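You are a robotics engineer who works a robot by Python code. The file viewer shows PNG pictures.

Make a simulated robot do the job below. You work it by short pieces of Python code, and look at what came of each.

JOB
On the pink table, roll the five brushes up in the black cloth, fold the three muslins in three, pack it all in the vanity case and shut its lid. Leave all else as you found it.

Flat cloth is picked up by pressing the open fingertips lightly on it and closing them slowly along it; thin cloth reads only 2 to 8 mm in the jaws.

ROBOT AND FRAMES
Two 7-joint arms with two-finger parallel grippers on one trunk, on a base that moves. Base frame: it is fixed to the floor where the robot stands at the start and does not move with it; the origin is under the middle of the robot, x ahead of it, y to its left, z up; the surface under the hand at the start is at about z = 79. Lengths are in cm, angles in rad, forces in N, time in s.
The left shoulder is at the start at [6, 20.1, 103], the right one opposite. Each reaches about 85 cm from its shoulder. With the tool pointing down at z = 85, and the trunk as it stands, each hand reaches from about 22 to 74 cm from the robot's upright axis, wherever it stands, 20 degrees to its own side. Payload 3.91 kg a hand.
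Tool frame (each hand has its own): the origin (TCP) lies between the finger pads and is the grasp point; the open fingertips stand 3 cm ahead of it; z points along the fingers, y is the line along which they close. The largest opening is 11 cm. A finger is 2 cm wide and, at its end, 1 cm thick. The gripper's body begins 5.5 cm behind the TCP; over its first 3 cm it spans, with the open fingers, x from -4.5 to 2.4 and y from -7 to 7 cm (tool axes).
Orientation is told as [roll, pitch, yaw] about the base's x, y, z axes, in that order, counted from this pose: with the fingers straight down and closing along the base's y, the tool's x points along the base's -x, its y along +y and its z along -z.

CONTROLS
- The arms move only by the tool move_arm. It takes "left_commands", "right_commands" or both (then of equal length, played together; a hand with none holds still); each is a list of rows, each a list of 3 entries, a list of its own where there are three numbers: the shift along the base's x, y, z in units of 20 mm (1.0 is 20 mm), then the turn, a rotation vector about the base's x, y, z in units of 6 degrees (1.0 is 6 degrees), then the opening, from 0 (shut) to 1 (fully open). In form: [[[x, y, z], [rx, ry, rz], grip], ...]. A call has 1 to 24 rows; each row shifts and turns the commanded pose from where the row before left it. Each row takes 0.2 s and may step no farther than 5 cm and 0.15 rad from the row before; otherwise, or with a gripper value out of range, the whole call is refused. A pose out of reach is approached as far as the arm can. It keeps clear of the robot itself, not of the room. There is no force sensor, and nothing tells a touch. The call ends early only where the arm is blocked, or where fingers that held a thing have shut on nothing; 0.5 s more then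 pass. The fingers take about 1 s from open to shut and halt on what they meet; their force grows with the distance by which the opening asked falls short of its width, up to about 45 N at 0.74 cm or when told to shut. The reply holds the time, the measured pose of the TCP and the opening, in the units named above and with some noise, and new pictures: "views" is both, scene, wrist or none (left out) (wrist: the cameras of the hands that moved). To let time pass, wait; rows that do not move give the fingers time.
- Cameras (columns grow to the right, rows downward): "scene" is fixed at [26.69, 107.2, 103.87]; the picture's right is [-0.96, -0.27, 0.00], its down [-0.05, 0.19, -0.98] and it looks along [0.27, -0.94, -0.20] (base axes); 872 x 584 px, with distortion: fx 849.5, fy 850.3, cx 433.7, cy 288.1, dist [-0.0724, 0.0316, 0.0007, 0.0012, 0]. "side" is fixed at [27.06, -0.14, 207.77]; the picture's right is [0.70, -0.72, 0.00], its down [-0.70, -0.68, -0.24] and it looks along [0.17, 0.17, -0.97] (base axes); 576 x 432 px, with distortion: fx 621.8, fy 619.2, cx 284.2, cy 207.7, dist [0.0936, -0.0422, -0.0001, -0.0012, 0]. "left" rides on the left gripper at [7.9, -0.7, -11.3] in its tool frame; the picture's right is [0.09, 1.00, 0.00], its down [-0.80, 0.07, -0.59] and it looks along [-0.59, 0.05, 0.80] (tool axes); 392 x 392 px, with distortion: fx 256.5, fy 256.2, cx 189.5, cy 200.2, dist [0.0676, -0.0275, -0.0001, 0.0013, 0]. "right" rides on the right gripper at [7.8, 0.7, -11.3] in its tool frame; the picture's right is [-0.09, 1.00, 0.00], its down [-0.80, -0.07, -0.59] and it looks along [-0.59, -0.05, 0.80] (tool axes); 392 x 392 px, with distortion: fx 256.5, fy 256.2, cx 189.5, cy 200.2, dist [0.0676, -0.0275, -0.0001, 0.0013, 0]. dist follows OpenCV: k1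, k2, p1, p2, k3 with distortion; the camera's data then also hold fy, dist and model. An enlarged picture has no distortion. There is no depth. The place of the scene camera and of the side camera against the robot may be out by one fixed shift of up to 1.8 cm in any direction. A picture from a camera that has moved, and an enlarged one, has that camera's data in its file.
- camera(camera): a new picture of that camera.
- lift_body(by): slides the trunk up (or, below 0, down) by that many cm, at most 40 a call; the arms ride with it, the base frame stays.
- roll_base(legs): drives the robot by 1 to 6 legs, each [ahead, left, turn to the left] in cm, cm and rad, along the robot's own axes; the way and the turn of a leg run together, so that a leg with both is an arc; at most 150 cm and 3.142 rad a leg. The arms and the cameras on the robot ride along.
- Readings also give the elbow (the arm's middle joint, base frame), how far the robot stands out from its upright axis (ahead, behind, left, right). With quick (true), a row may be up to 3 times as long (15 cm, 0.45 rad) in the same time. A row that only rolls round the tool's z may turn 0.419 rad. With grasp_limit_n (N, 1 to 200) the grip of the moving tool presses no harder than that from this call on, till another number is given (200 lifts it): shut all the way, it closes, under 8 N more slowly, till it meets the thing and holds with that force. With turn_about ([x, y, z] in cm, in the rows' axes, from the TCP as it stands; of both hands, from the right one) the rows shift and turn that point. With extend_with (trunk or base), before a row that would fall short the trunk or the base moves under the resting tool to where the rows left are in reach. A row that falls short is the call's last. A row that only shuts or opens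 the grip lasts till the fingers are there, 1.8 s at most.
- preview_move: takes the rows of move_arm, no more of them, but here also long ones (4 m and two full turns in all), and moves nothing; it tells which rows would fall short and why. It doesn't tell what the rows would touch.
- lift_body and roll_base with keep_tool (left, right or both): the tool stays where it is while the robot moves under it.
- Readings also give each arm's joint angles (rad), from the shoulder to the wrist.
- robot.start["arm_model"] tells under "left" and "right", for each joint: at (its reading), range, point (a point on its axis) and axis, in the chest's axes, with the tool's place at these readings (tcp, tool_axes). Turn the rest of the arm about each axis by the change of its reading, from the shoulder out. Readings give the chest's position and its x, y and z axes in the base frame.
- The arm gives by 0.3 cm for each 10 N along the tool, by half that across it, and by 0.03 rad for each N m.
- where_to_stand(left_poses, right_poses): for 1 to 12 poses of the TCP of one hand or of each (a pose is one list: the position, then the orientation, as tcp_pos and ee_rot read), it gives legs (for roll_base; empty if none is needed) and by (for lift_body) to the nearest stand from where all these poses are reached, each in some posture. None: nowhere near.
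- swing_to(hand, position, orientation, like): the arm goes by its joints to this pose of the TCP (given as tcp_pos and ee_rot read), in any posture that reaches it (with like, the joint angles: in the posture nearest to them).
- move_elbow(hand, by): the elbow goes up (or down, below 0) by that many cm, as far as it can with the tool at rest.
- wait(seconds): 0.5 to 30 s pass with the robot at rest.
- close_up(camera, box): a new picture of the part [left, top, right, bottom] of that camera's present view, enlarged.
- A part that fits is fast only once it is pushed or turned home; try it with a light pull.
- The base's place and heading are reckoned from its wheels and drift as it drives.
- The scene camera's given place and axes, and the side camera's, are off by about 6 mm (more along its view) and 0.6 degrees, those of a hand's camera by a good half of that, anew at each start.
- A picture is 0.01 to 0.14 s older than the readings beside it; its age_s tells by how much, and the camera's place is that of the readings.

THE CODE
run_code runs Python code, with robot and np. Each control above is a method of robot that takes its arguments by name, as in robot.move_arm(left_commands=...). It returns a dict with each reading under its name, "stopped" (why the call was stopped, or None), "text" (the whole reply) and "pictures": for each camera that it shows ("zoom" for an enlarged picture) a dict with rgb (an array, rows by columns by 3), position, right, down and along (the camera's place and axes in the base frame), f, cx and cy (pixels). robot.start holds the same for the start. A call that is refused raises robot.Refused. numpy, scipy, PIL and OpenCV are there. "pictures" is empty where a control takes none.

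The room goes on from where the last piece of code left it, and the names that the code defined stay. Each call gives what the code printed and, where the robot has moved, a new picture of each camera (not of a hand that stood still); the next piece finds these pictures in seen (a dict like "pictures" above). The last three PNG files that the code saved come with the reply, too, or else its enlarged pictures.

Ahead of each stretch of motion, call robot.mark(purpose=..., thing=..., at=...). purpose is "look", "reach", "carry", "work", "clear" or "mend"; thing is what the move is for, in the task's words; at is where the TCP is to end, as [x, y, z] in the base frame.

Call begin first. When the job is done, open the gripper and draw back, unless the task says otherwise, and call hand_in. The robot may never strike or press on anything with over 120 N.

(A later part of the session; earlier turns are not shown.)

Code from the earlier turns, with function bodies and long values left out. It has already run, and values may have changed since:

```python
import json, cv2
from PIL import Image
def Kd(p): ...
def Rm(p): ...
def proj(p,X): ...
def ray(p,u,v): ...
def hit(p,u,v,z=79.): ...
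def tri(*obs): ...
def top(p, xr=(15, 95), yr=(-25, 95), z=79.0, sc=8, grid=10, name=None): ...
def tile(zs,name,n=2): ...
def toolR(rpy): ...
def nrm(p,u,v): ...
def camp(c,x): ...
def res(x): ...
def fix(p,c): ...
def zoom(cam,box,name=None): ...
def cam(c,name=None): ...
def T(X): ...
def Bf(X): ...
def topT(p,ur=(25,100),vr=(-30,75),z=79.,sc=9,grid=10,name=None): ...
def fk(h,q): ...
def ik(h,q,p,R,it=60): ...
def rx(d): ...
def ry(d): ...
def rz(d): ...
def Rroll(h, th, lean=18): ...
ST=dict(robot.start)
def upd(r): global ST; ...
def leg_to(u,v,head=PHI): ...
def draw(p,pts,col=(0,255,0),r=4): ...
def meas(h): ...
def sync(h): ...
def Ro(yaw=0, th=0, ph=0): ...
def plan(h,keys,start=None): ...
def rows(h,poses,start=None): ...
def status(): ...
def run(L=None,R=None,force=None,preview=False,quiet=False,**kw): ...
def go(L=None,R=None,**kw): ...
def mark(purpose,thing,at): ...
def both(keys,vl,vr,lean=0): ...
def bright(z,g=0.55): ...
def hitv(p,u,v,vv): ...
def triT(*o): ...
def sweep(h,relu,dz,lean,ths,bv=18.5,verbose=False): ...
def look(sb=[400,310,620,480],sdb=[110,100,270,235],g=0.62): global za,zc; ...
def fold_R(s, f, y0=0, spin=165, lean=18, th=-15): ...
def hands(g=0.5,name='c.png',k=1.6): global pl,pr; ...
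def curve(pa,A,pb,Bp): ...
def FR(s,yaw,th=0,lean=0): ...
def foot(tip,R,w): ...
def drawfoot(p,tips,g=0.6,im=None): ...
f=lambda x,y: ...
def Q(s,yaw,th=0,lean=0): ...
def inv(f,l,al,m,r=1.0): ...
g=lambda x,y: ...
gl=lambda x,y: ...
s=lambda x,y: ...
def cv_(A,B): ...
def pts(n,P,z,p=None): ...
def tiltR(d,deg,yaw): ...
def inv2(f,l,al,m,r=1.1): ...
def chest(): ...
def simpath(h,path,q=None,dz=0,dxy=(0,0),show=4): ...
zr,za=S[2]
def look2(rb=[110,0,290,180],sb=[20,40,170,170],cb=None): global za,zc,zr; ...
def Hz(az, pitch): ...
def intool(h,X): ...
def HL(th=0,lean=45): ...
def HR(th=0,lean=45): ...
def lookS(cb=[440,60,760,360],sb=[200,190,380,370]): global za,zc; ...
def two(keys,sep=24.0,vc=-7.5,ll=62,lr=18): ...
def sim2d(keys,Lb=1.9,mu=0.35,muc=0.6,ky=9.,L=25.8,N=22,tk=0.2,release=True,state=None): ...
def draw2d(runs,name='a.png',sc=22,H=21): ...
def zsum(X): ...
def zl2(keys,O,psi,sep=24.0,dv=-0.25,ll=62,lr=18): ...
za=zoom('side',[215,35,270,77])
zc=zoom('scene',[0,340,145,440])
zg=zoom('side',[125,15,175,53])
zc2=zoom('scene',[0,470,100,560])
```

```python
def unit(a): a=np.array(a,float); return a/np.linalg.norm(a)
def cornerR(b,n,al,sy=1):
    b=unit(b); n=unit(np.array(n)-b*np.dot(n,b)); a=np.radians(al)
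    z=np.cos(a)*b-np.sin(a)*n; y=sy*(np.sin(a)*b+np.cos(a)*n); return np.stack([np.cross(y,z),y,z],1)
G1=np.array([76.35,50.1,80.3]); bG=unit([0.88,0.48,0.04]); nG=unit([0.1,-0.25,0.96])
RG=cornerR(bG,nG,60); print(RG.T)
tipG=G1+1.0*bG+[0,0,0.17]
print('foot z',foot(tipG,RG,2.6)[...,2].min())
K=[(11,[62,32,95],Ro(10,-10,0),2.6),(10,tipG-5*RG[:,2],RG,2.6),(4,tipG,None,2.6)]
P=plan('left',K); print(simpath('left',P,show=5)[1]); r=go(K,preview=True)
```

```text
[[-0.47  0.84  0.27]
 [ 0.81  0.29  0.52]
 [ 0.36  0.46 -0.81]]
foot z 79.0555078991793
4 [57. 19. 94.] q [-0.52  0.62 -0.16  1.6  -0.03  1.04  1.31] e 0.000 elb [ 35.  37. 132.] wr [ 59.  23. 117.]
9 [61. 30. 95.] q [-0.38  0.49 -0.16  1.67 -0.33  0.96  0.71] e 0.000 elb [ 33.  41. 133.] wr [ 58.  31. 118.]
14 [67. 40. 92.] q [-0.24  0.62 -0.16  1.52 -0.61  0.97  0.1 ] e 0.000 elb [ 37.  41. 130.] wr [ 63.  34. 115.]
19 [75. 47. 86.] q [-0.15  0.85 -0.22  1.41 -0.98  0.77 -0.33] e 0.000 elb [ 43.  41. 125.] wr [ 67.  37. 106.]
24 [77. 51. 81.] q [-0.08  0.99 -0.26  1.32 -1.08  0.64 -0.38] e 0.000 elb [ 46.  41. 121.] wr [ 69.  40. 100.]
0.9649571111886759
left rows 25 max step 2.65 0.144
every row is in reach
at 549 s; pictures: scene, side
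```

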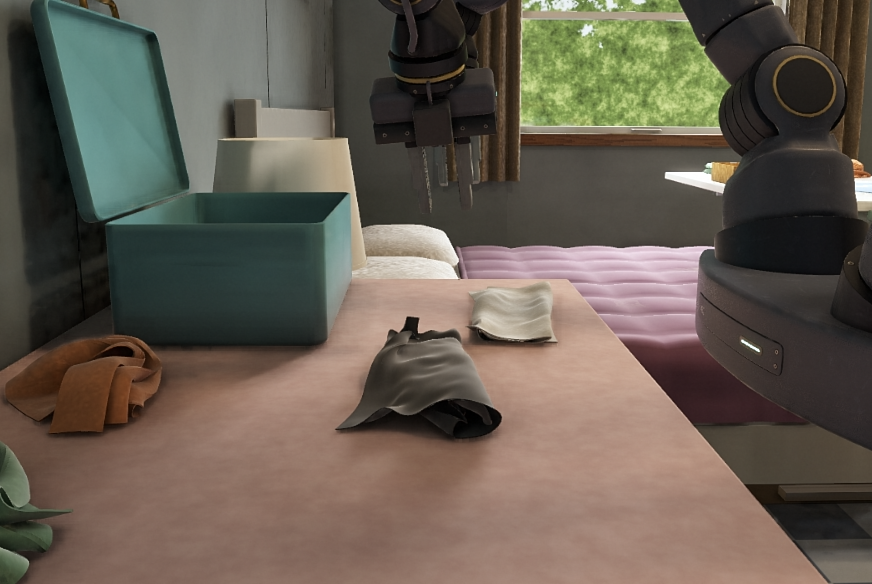

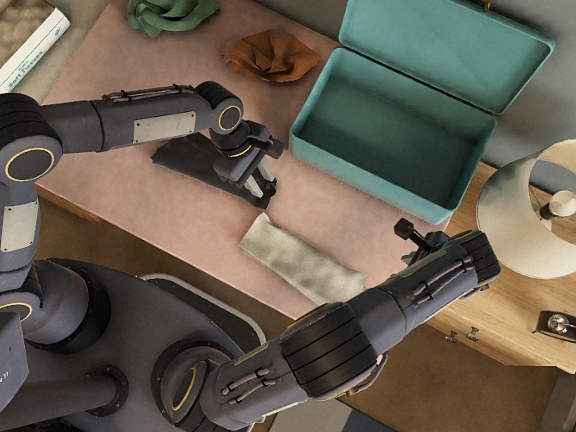

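```python
mark('reach','green muslin',tipG)
P=plan('left',K)
run(P[:11],quiet=True)
po=cam('left'); zo=zoom('left',[90,130,260,250])
Image.fromarray(bright(po,0.7)).resize((784,784),Image.BICUBIC).save('a.png')
run(P[11:])
zl=zoom('left',[130,100,260,230]); zc2=zoom('scene',[0,440,160,570])
tile([cv2.resize(bright(zl,0.7),(583,583),interpolation=cv2.INTER_CUBIC),bright(zc2,0.65)],'b.png')
```

```text
left tip [77.04 50.65 80.53] err [-0.19  0.07  0.02] rot err 0.3 w 2.58 q [-0.08  1.02 -0.25  1.29 -1.08  0.67 -0.38] elb [ 45.  42. 120.]
right tip [ 51.78 -20.1   93.03] err [-0.06  0.07  0.03] rot err 0.5 w 3.12 q [-0.03  0.43 -0.67  1.6   0.17  1.2   1.02] elb [ 30. -12. 132.]
at 555 s; pictures: scene, left, side, a.png, b.png
```

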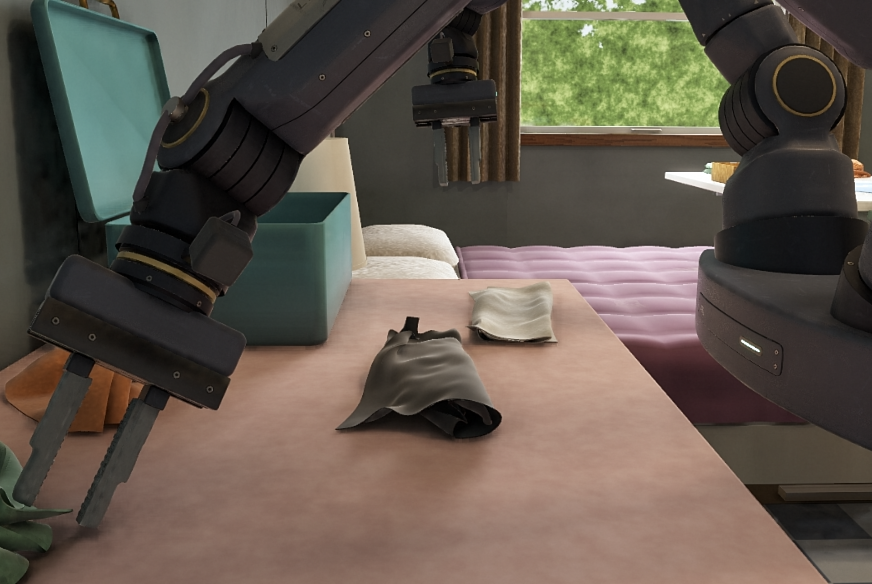

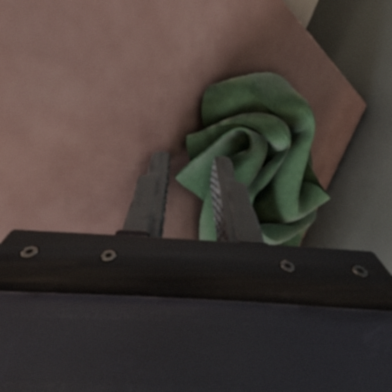

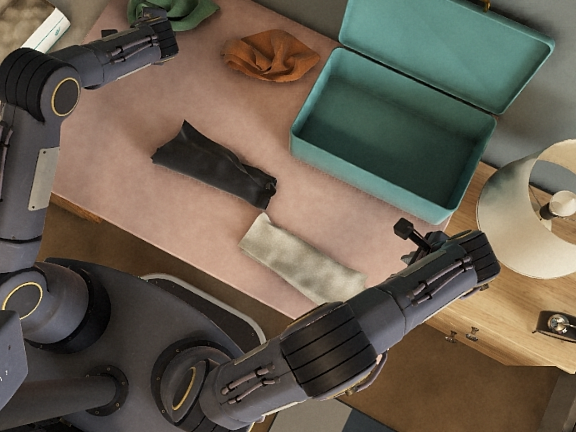

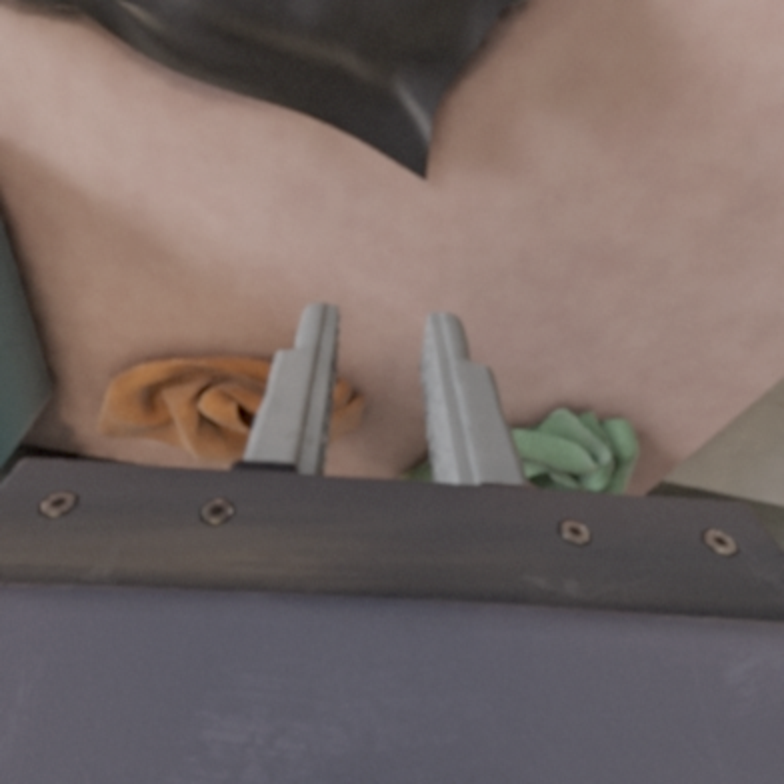

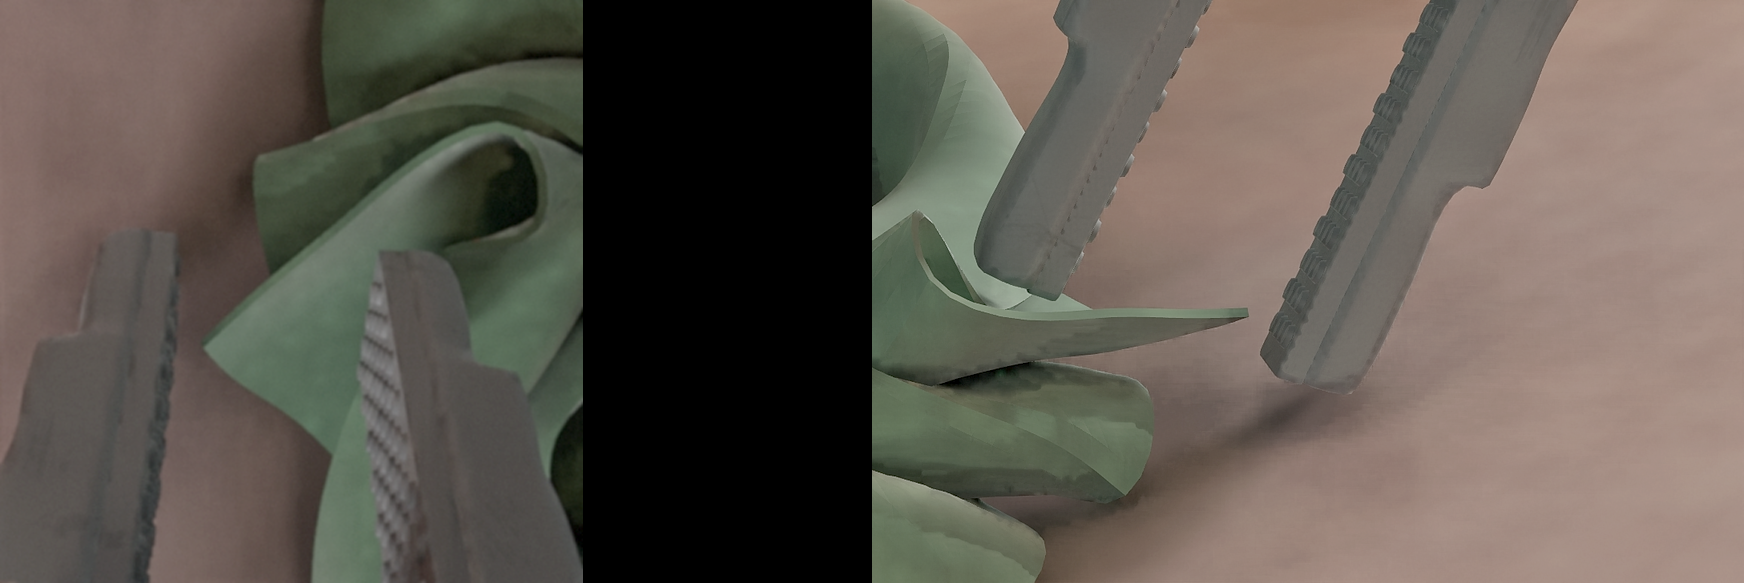

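```python
go([(4,tipG+0.65*bG+[0,0,-0.12],None,0.5),(2,None,None,0)],quiet=True); print(ST['left_width'])
KL=[(4,[76.5,50.5,86],None,0),(14,[64,46,108],Ro(-80,-30,15),0)]
KR=[(18,[50,22,97],Hz(72,14),2.5)]
print(simpath('right',plan('right',KR),show=18)[1])
mark('carry','green muslin',[64,46,108])
go(KL,KR)
upd(robot.wait(seconds=0.5))
look2(rb=[110,0,290,180],sb=[60,0,220,130],cb=[130,100,500,520])
```

```text
0.17
17 [50. 22. 97.] q [-0.21  0.54 -0.08  2.33  1.89  0.91  0.19] e 0.000 elb [ 35. -10. 131.] wr [ 43.   0. 103.]
0.3215932471543197
left tip [ 63.82  46.06 108.01] err [-0.18  0.06  0.01] rot err 0.3 w 0.17 q [ 0.4   0.15  0.3   1.6  -0.04  0.88 -1.65] elb [ 22.  52. 134.]
right tip [49.92 21.93 97.04] err [-0.08 -0.07  0.04] rot err 0.4 w 2.52 q [-0.16  0.56 -0.09  2.31  1.83  0.94  0.21] elb [ 34.  -9. 131.]
at 565 s; pictures: scene, right, left, side, c.png, a.png, b.png
```

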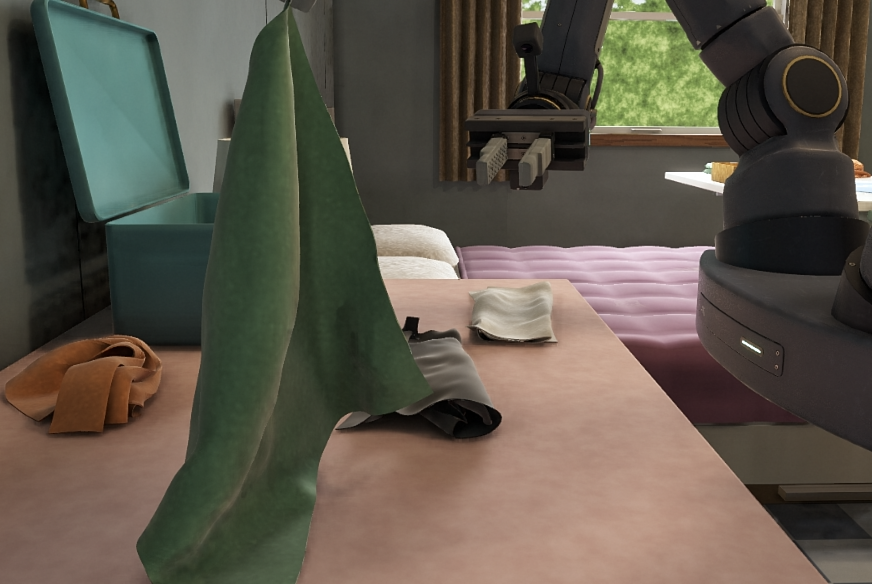

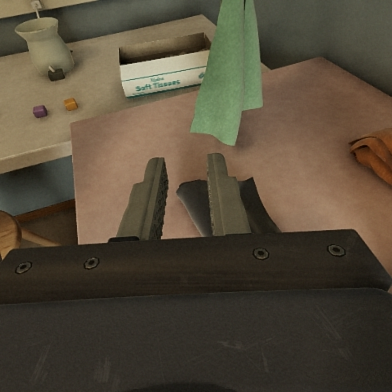

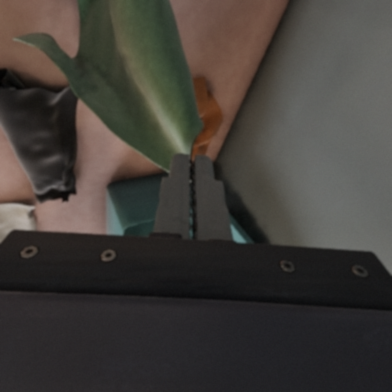

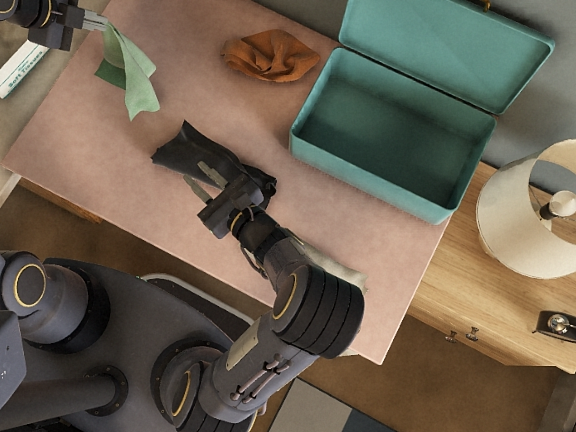

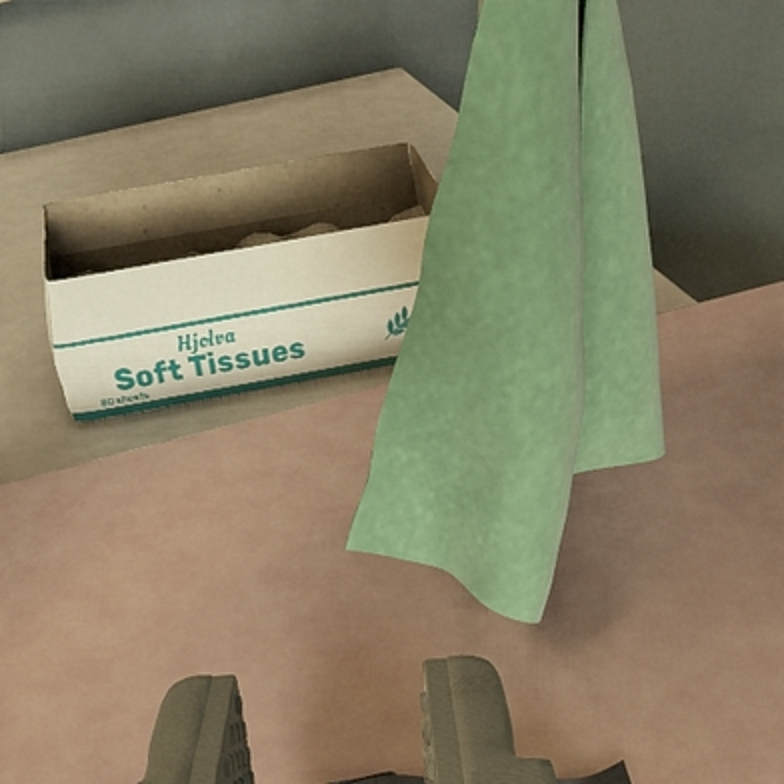

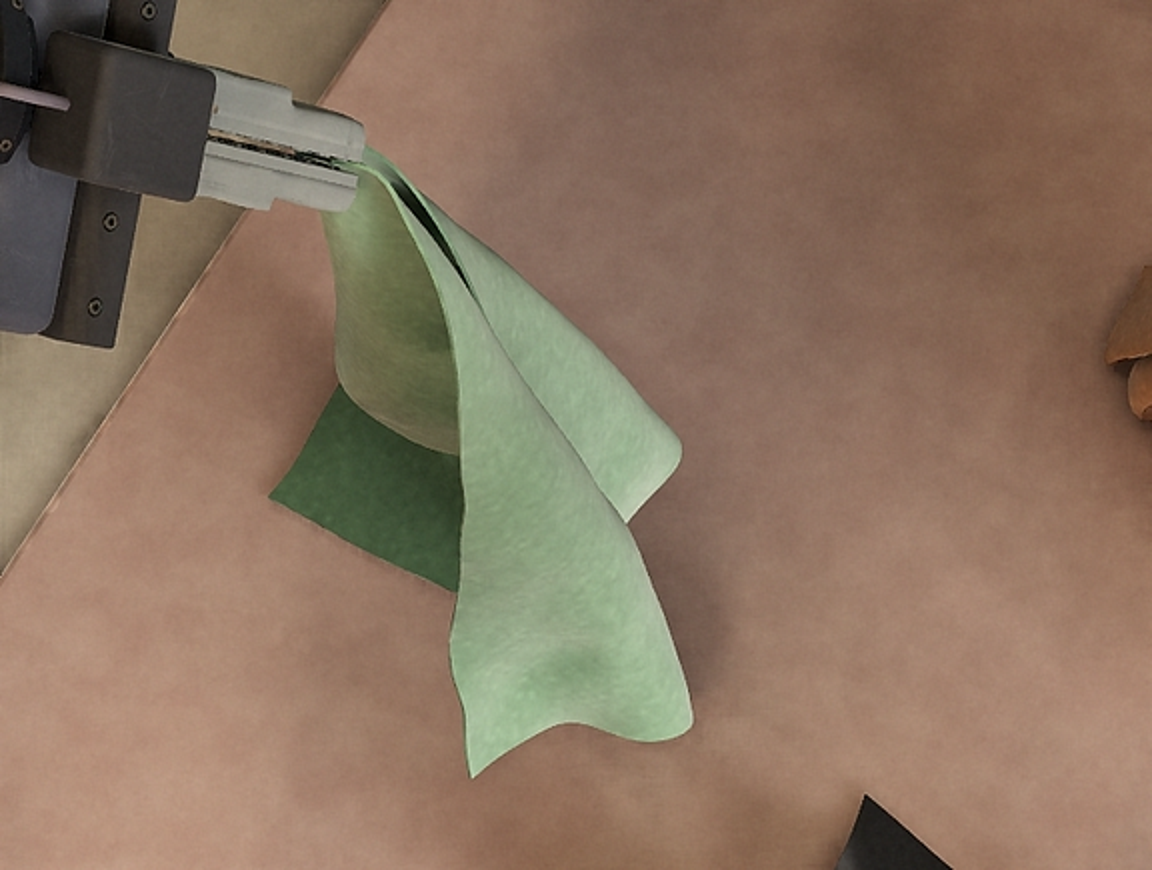

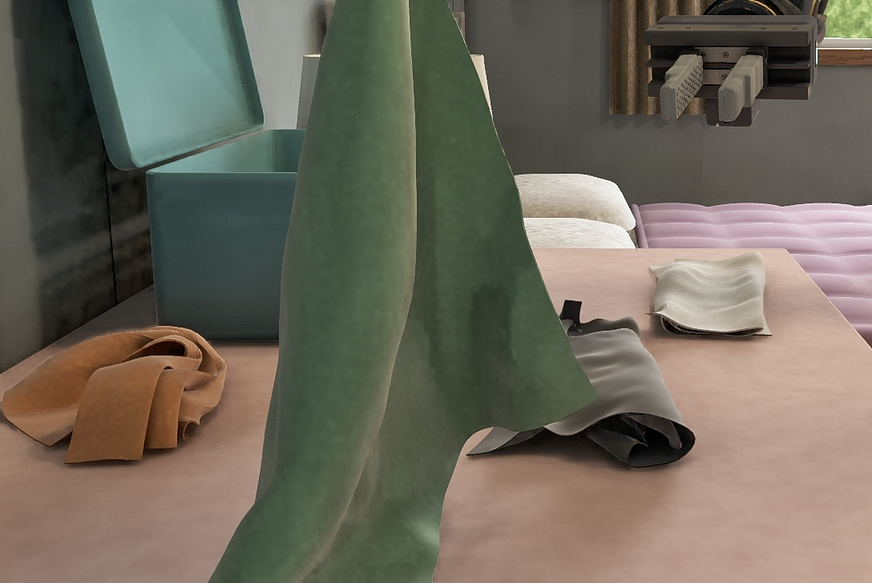

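```python
XA,e=triT((zr,346/2,548/2),(za,471/2,778/2),(zc,598,395)); print(XA,e,'dist',np.linalg.norm(XA-meas('left')[0]))
print('up edge')
for X,e in curve(zc,[(585,368),(570,335),(548,285),(523,230),(500,145)],za,np.array([(471,778),(465,715),(450,650),(460,560),(463,480),(458,370),(440,280),(400,190)])/2): print(X,round(e,2))
print('hem')
for X,e in curve(zc,[(575,412),(545,425),(515,430),(485,428),(462,445)],za,np.array([(471,778),(520,743),(570,723),(620,735),(660,741),(692,722)])/2): print(X,round(e,2))
for az,pt in((20,25),(30,25),(40,25),(30,35),(40,35),(50,30),(20,45)):
    R_=Hz(az,pt); K=[(10,XA-4*R_[:,2],R_,2.5),(3,XA+1.3*R_[:,2],None,2.5)]
    q,w=simpath('right',plan('right',K),show=0); print(az,pt,q.round(2),round(w,2))
```

```text
[56.22 43.23 85.12] [0.51, 0.41, 0.26] dist 24.283874264824895
up edge
[56.8  43.66 86.79] 0.01
[57.46 43.81 88.36] 0.0
[58.41 44.1  90.69] 0.01
[59.48 43.83 93.08] 0.01
[60.44 43.22 96.7 ] 0.01
hem
[57.25 43.5  84.68] 0.01
[58.62 43.17 83.95] 0.0
[60.1  41.54 83.13] 0.0
[61.68 39.63 82.55] 0.01
[62.44 39.93 81.69] 0.37
20 25 [-1.81  1.78 -1.07  1.62  2.86  0.09  1.67] 0.0
30 25 [-1.81  1.81 -1.12  1.7   2.85  0.37  1.63] 0.0
40 25 [-1.76  1.84 -1.17  1.75  2.86  0.64  1.55] 0.0
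30 35 [-1.59  1.48 -0.86  1.65  2.85  0.2   1.2 ] 0.01
40 35 [-1.47  1.38 -0.76  1.7   2.85  0.37  0.93] 0.01
50 30 [-1.34  1.34 -0.68  1.75  2.85  0.61  0.69] 0.02
20 45 [-1.47  1.36 -0.68  1.5   2.85 -0.18  1.13] 0.01
at 565 s; pictures: none, as the robot has not moved
```

```python
zr=zoom('right',[170,90,250,160]); za=zoom('side',[110,85,170,130]); zc=zoom('scene',[330,330,460,440])
tile([cv2.resize(bright(zr,0.85),(583,583),interpolation=cv2.INTER_CUBIC),bright(za,0.9)],'a.png'); Image.fromarray(bright(zc,0.75)).save('b.png')
for az,pt in((55,20),(60,20),(65,20),(70,20),(60,30),(65,30),(65,12)):
    R_=Hz(az,pt); K=[(10,XA-4*R_[:,2],R_,2.5),(3,XA+1.3*R_[:,2],None,2.5)]
    q,w=simpath('right',plan('right',K),show=0); print(az,pt,q.round(2),round(w,2))
```

```text
55 20 [-1.32  1.44 -0.74  1.78  2.86  0.92  0.68] 0.0
60 20 [-0.79  1.22 -0.12  1.77  2.83  0.8  -0.04] 0.04
65 20 [-0.63  1.21  0.02  1.75  2.67  0.73 -0.11] 0.19
70 20 [-0.57  1.21  0.04  1.71  2.48  0.69 -0.03] 0.34
60 30 [-0.87  1.16 -0.18  1.73  2.78  0.53  0.09] 0.08
65 30 [-0.73  1.14 -0.04  1.71  2.65  0.48  0.02] 0.22
65 12 [-0.54  1.28  0.09  1.74  2.63  0.9  -0.2 ] 0.23
at 566 s; pictures: a.png, b.png
```

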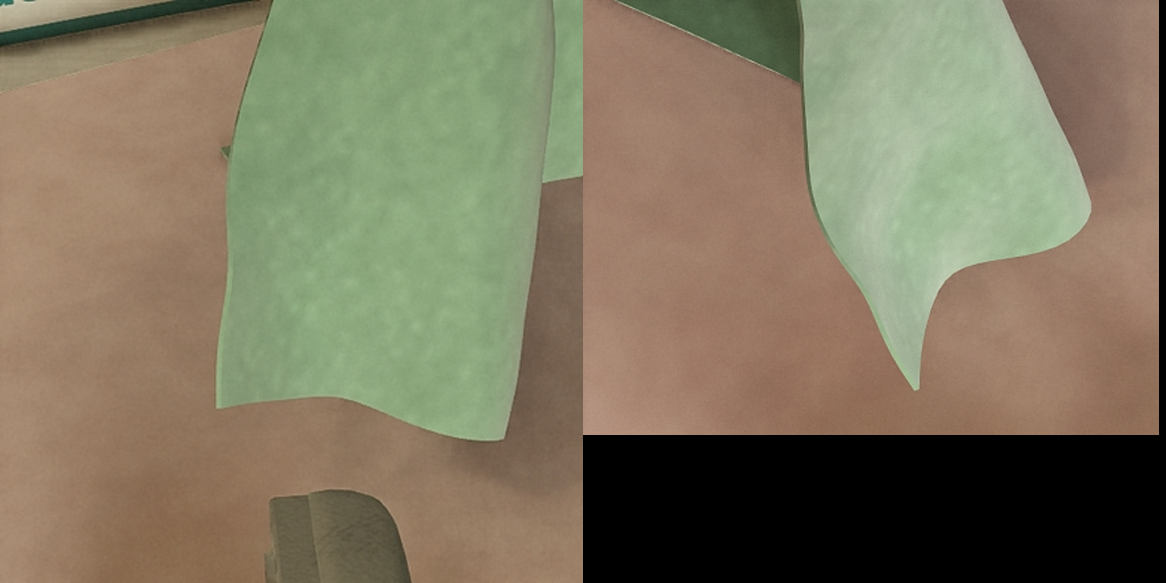

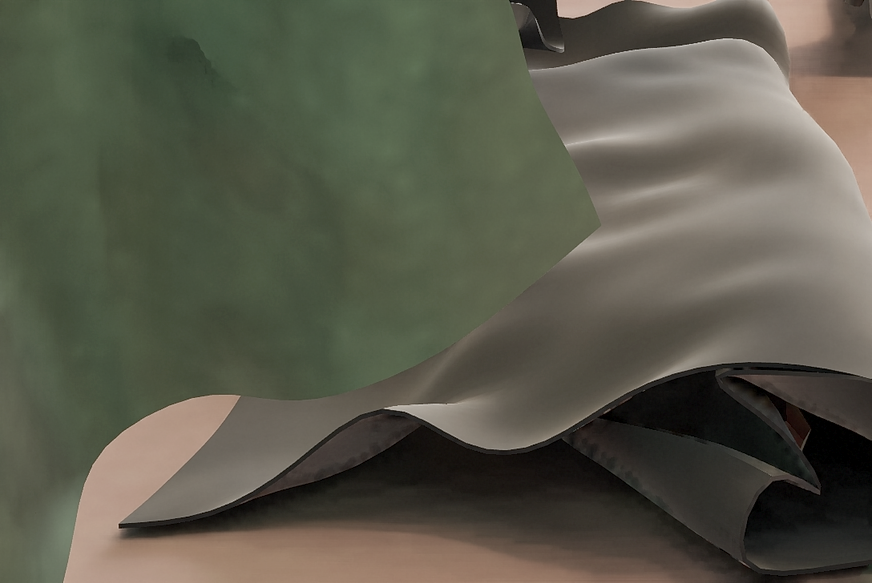

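```python
k=392/583
X1,e=triT((zr,217*k,407*k),(za,918-583,390),(zc,601,226)); print(X1,e)
R_=Hz(66,22); Xm=(X1+XA)/2
mark('reach','green muslin',Xm)
go(None,[(10,Xm-5*R_[:,2]+[0,0,0.5],R_,3.0)])
ims=[];S=[]
for i in range(3):
    upd(robot.wait(seconds=0.6))
    za=zoom('side',[110,85,170,130]); zc=zoom('scene',[360,340,470,420]); S.append((za,zc))
    ims.append(np.vstack([bright(za,0.9),cv2.resize(bright(zc,0.75),(576,385))]))
Image.fromarray(np.hstack(ims)).save('a.png')
```

```text
[56.52 39.06 84.92] [0.06, 0.06, 0.02]
left tip [ 63.82  46.13 108.  ] err [-0.18  0.13 -0.  ] rot err 0.3 w 0.17 q [ 0.4   0.15  0.3   1.61 -0.04  0.88 -1.65] elb [ 22.  52. 134.]
right tip [54.32 36.97 87.42] err [-0.17  0.06  0.03] rot err 0.3 w 3.12 q [-0.51  1.02 -0.01  2.    2.51  0.78 -0.07] elb [ 42.   5. 124.]
at 570 s; pictures: scene, right, side, a.png
```

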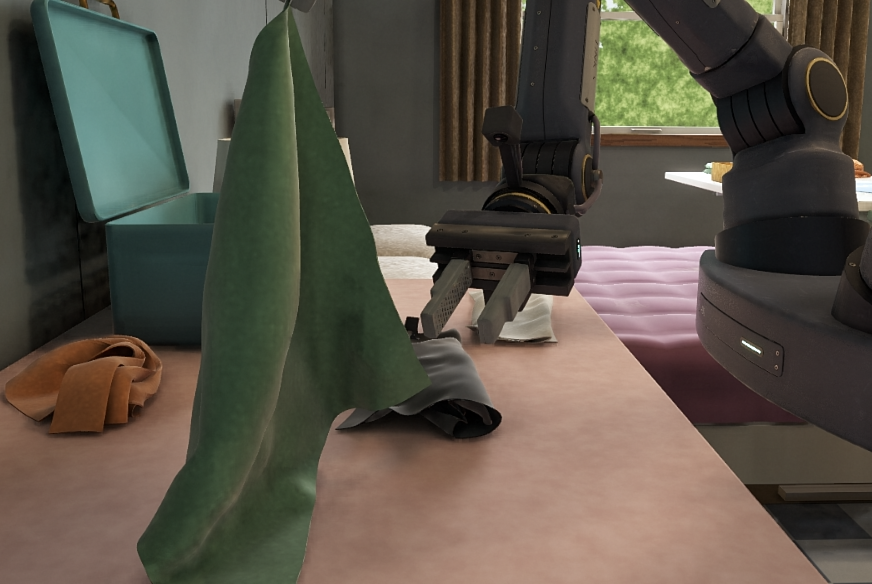

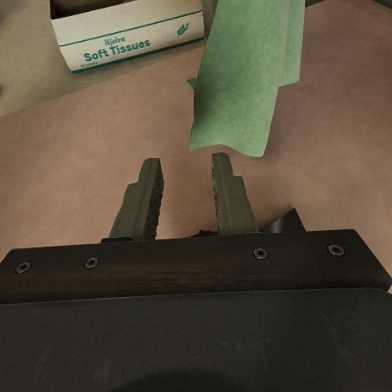

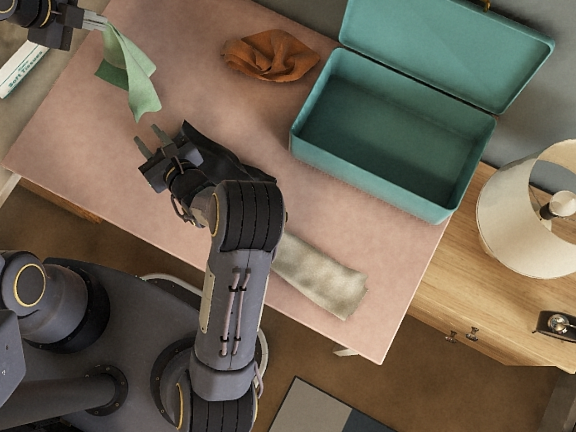

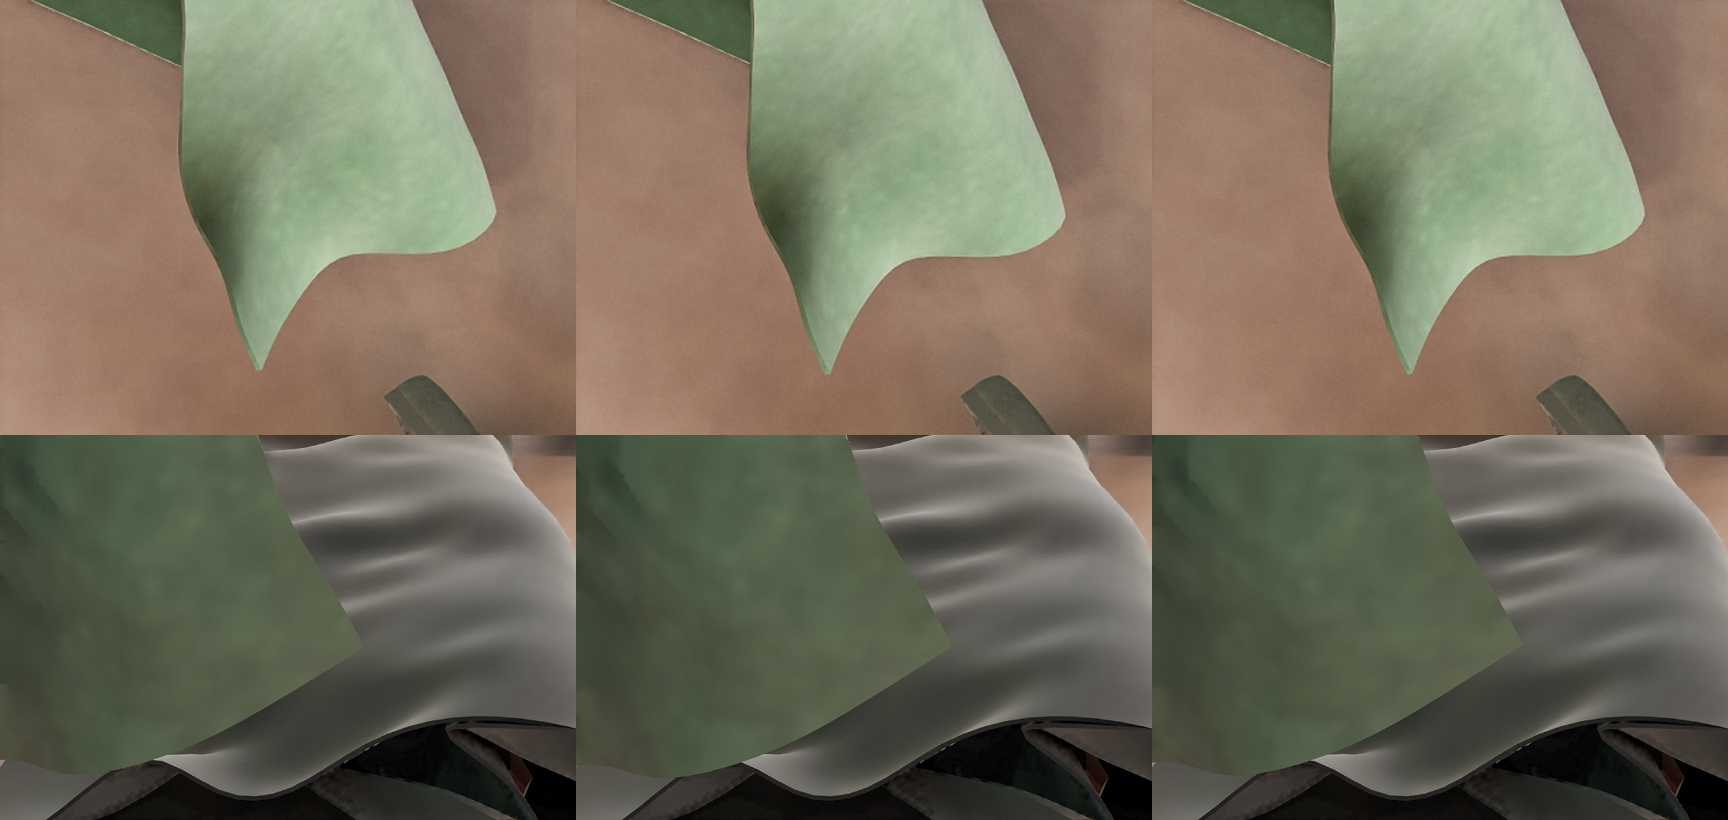

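```python
za,zc=S[2]; k=872/576
X1,e=triT((za,1410-1152,373),(zc,(1523-1152)*k,(646-435)*k)); print(X1,e)
cz=lambda P:[((x-1152)*k,(y-435)*k) for x,y in P]; sz=lambda P:np.array([(x-1152,y) for x,y in P])
up=curve(zc,cz([(1500,603),(1470,555),(1445,505)]),za,sz([(1410,373),(1385,305),(1365,245),(1335,195),(1330,130)]))
hem=curve(zc,cz([(1470,678),(1420,708),(1360,745),(1300,762)]),za,sz([(1410,373),(1430,325),(1460,280),(1490,257),(1560,256),(1610,248)]))
for X,e in up+hem: print(X,round(e,2),intool('right',X)-intool('right',X1))
```

```text
[56.15 40.85 84.74] [0.03, 0.03]
[56.43 41.06 85.41] 0.0 [0.74 0.17 0.04]
[56.83 41.44 86.19] 0.0 [1.65 0.38 0.22]
[57.16 41.7  86.96] 0.0 [2.5  0.56 0.28]
[56.83 41.09 84.36] 0.01 [-0.16  0.52  0.61]
[57.5  41.33 84.02] 0.01 [-0.29  1.04  1.19]
[58.31 41.5  83.56] 0.0 [-0.54  1.71  1.81]
[59.12 41.49 83.32] 0.0 [-0.63  2.45  2.2 ]
at 570 s; pictures: none, as the robot has not moved
```

```python
t1=X1+R_@[0.35,0.55,0.9]+[0.15,0,0]; t2=X1+R_@[0.35,0.9,1.1]+[0.15,0,0]
mark('reach','green muslin',t2)
go(None,[(4,t1,None,3.0),(4,t2,None,0.6),(2,None,None,0)])
zr=zoom('right',[130,90,260,220]); Image.fromarray(bright(zr,0.85)).resize((784,784),Image.BICUBIC).save('c.png')
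```

```text
left tip [ 63.82  46.14 107.99] err [-0.18  0.14 -0.01] rot err 0.3 w 0.17 q [ 0.4   0.15  0.3   1.61 -0.04  0.88 -1.65] elb [ 22.  52. 134.]
right tip [57.48 41.57 84.71] err [-0.1   0.04  0.05] rot err 0.3 w 0.18 q [-0.54  1.16  0.01  1.78  2.52  0.7  -0.04] elb [ 43.   8. 121.]
at 574 s; pictures: scene, right, side, c.png
```

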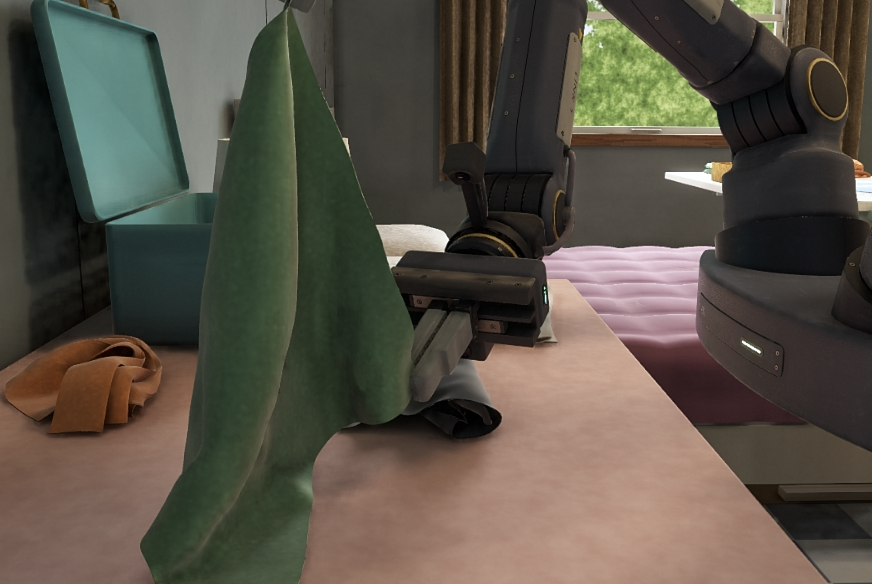

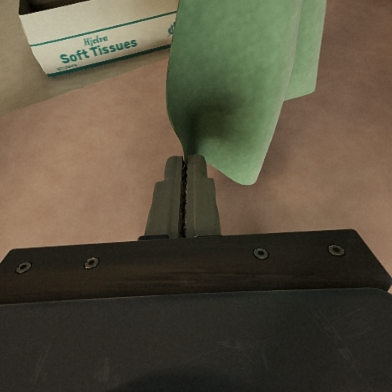

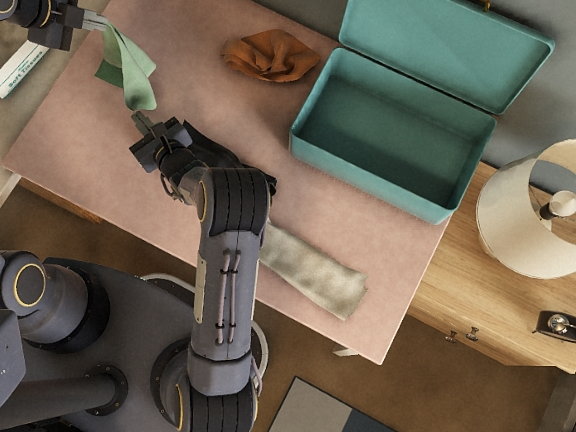

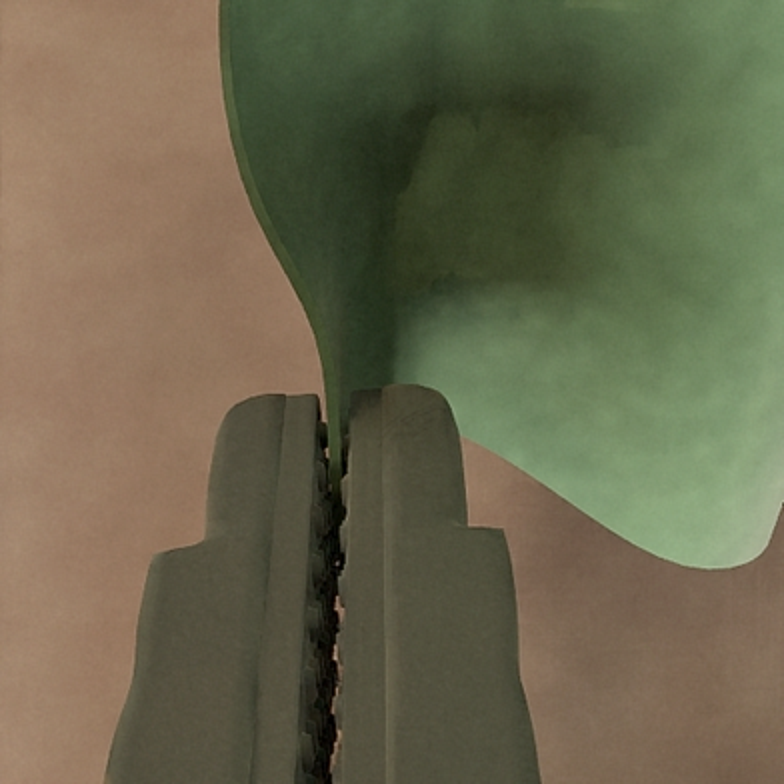

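```python
HL=lambda th=0,lean=45: Q(1,90,th,lean)
vc=27.5
KL=[(6,[60,48,115],HL(-25,22),0),(7,[50,46,115],HL(-15,35),0),(8,[39.5,vc+11.8,106.3],HL(0,42),0)]
KR=[(6,[53,37,96],Hz(78,30),0),(7,[46,24.5,108],HR(-3,30),0),(8,[39.5,vc-11.8,106.3],HR(0,12),0)]
PL,PR=plan('left',KL),plan('right',KR)
print(np.array([np.linalg.norm(a[0]-b[0]) for a,b in zip(PL,PR)]))
print(simpath('left',PL,show=7)[1],simpath('right',PR,show=7)[1])
r=go(KL,KR,preview=True)
```

```text
[24.48 24.44 24.4  24.23 23.82 23.04 22.05 21.24 20.82 20.88 21.37 22.13 22.96 23.56 23.82 23.85 23.77 23.65 23.57 23.54 23.6 ]
6 [ 59.  48. 115.] q [ 0.53  0.07  0.29  1.4   0.18  1.33 -1.98] e 0.000 elb [ 20.  50. 134.] wr [ 50.  57. 135.]
13 [ 49.  45. 115.] q [ 0.62 -0.09  0.2   1.58  0.37  1.58 -2.07] e 0.000 elb [ 16.  47. 135.] wr [ 44.  59. 133.]
20 [ 40.  39. 106.] q [ 0.64 -0.21  0.17  2.01  0.39  1.52 -2.1 ] e 0.001 elb [ 13.  44. 136.] wr [ 39.  55. 124.]
6 [52. 36. 98.] q [-0.44  0.65  0.22  1.91  1.18  0.28  1.19] e 0.000 elb [ 36.  -5. 131.] wr [ 48.  17. 111.]
13 [ 45.  23. 108.] q [-1.07  0.24 -0.39  1.8   0.18  1.01  2.14] e 0.000 elb [ 22.  -8. 136.] wr [ 44.  12. 129.]
20 [ 40.  16. 106.] q [-1.18  0.1  -0.39  1.92 -0.08  1.23  2.37] e 0.000 elb [ 19. -12. 135.] wr [ 39.  11. 129.]
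0.41854295617069526 0.37670340761755705
left rows 21 max step 2.32 0.041
right rows 21 max step 3.19 0.080
every row is in reach
at 574 s; pictures: scene, side
```

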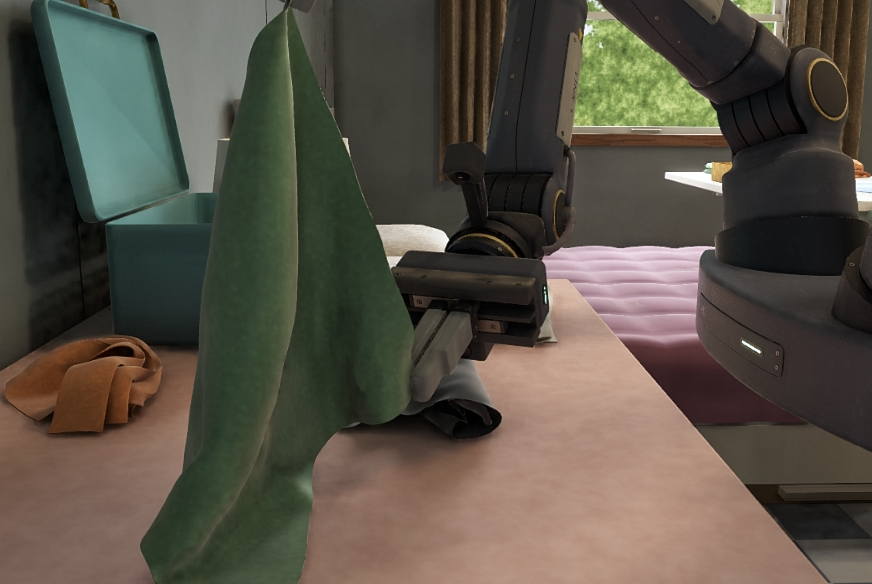

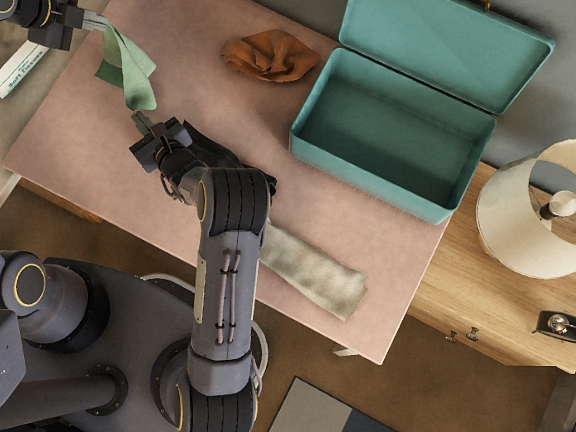

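```python
KR[0]=(6,[53,37,97.5],Hz(78,30),0); KR[1]=(7,[46,24,109],HR(-3,30),0)
mark('carry','green muslin',KL[-1][1])
go(KL,KR)
upd(robot.wait(seconds=1.0))
lookS(cb=[480,0,800,470],sb=[30,110,250,280])
```

```text
left tip [ 39.24  39.3  106.36] err [-0.26  0.    0.06] rot err 0.3 w 0.16 q [ 0.57 -0.19  0.16  2.02  0.39  1.47 -2.05] elb [ 12.  46. 135.]
right tip [ 39.44  15.66 106.37] err [-0.06 -0.04  0.07] rot err 0.2 w 0.18 q [-1.05  0.09 -0.32  1.94 -0.08  1.21  2.32] elb [ 18. -11. 136.]
at 581 s; pictures: scene, right, left, side, a.png, b.png
```

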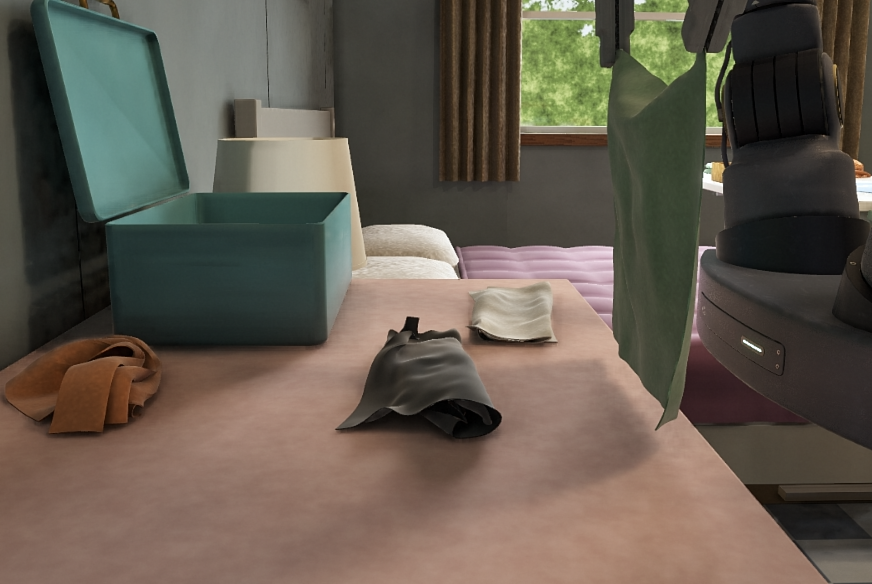

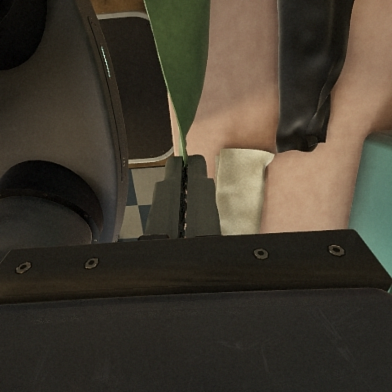

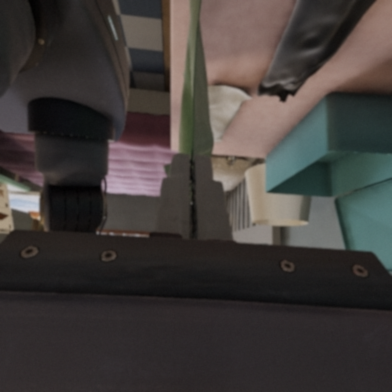

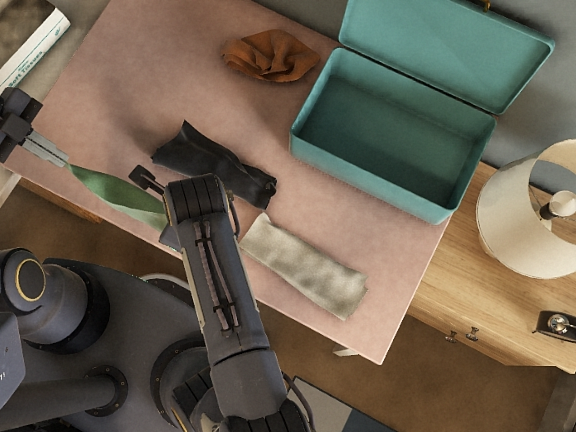

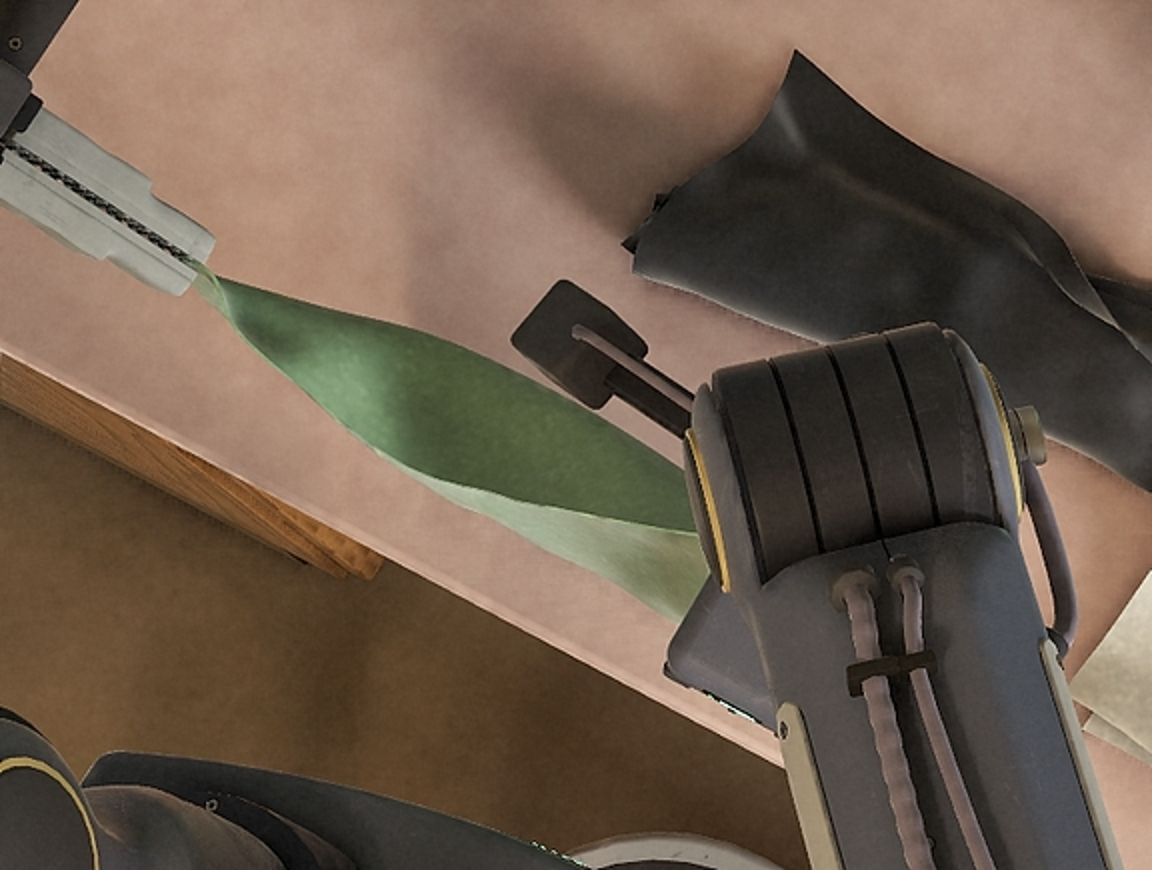

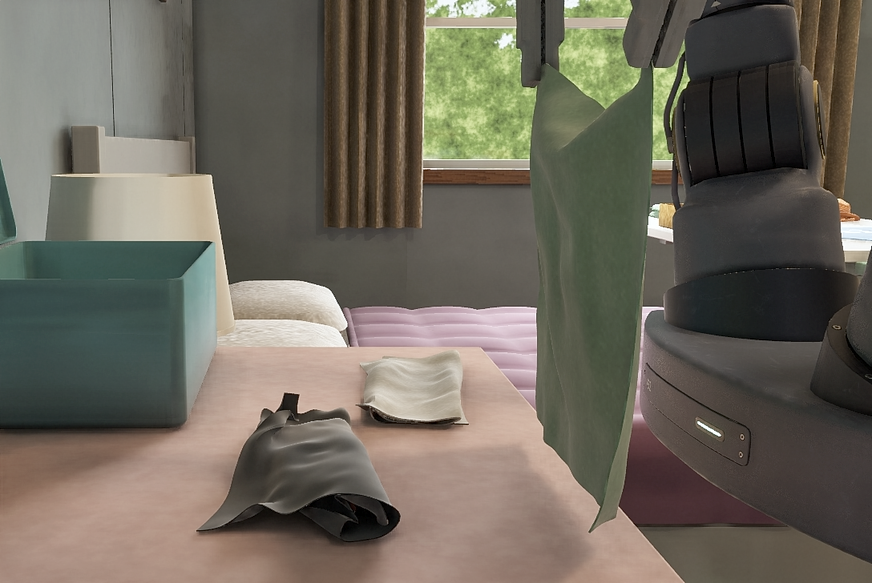

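```python
print(hitv(zc,591,532,40.5),hitv(zc,545,440,14.8),hitv(zc,608,107,27.5))
def zl2(keys,O,psi,sep=24.0,dv=0,ll=42,lr=12,sg=1):
    ex=np.array([np.cos(np.radians(psi)),np.sin(np.radians(psi))]); ey=np.array([-ex[1],ex[0]]); ex=ex*sg; KL=[];KR=[]
    for k in keys:
        n,x,z,th=k[:4]; o=k[4] if len(k)>4 else {}
        s_=o.get('sep',sep); g_=o.get('g',0); c=np.array(O)+x*ex+dv*ey
        KL.append((n,[*(c+ey*s_/2+o.get('xl',0)*ex),79+z+o.get('zl',0)],rz(psi)@HL(sg*th,o.get('ll',ll)),g_)); KR.append((n,[*(c-ey*s_/2+o.get('xr',0)*ex),79+z+o.get('zr',0)],rz(psi)@HR(sg*th,o.get('lr',lr)),g_))
    return KL,KR
mark('work','green muslin',[39.5,40,105.3])
go(*zl2([(4,0,26.4,0)],[39.5,27.5],0,sep=24.7))
lookS(cb=[560,230,760,470],sb=[30,110,250,280])
print(zc['rgb'].shape)
```

```text
[41.13 40.5  81.37] [37.71 14.8  79.19] [ 37.78  27.5  104.32]
left tip [ 39.21  39.89 105.48] err [-0.29  0.04  0.08] rot err 0.1 w 0.16 q [ 0.58 -0.17  0.14  2.03  0.38  1.46 -2.08] elb [ 12.  47. 135.]
right tip [ 39.36  15.11 105.46] err [-0.14 -0.04  0.06] rot err 0.2 w 0.18 q [-1.04  0.08 -0.33  1.97 -0.09  1.19  2.31] elb [ 18. -11. 135.]
(583, 872, 3)
at 582 s; pictures: scene, right, left, side, a.png, b.png
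```

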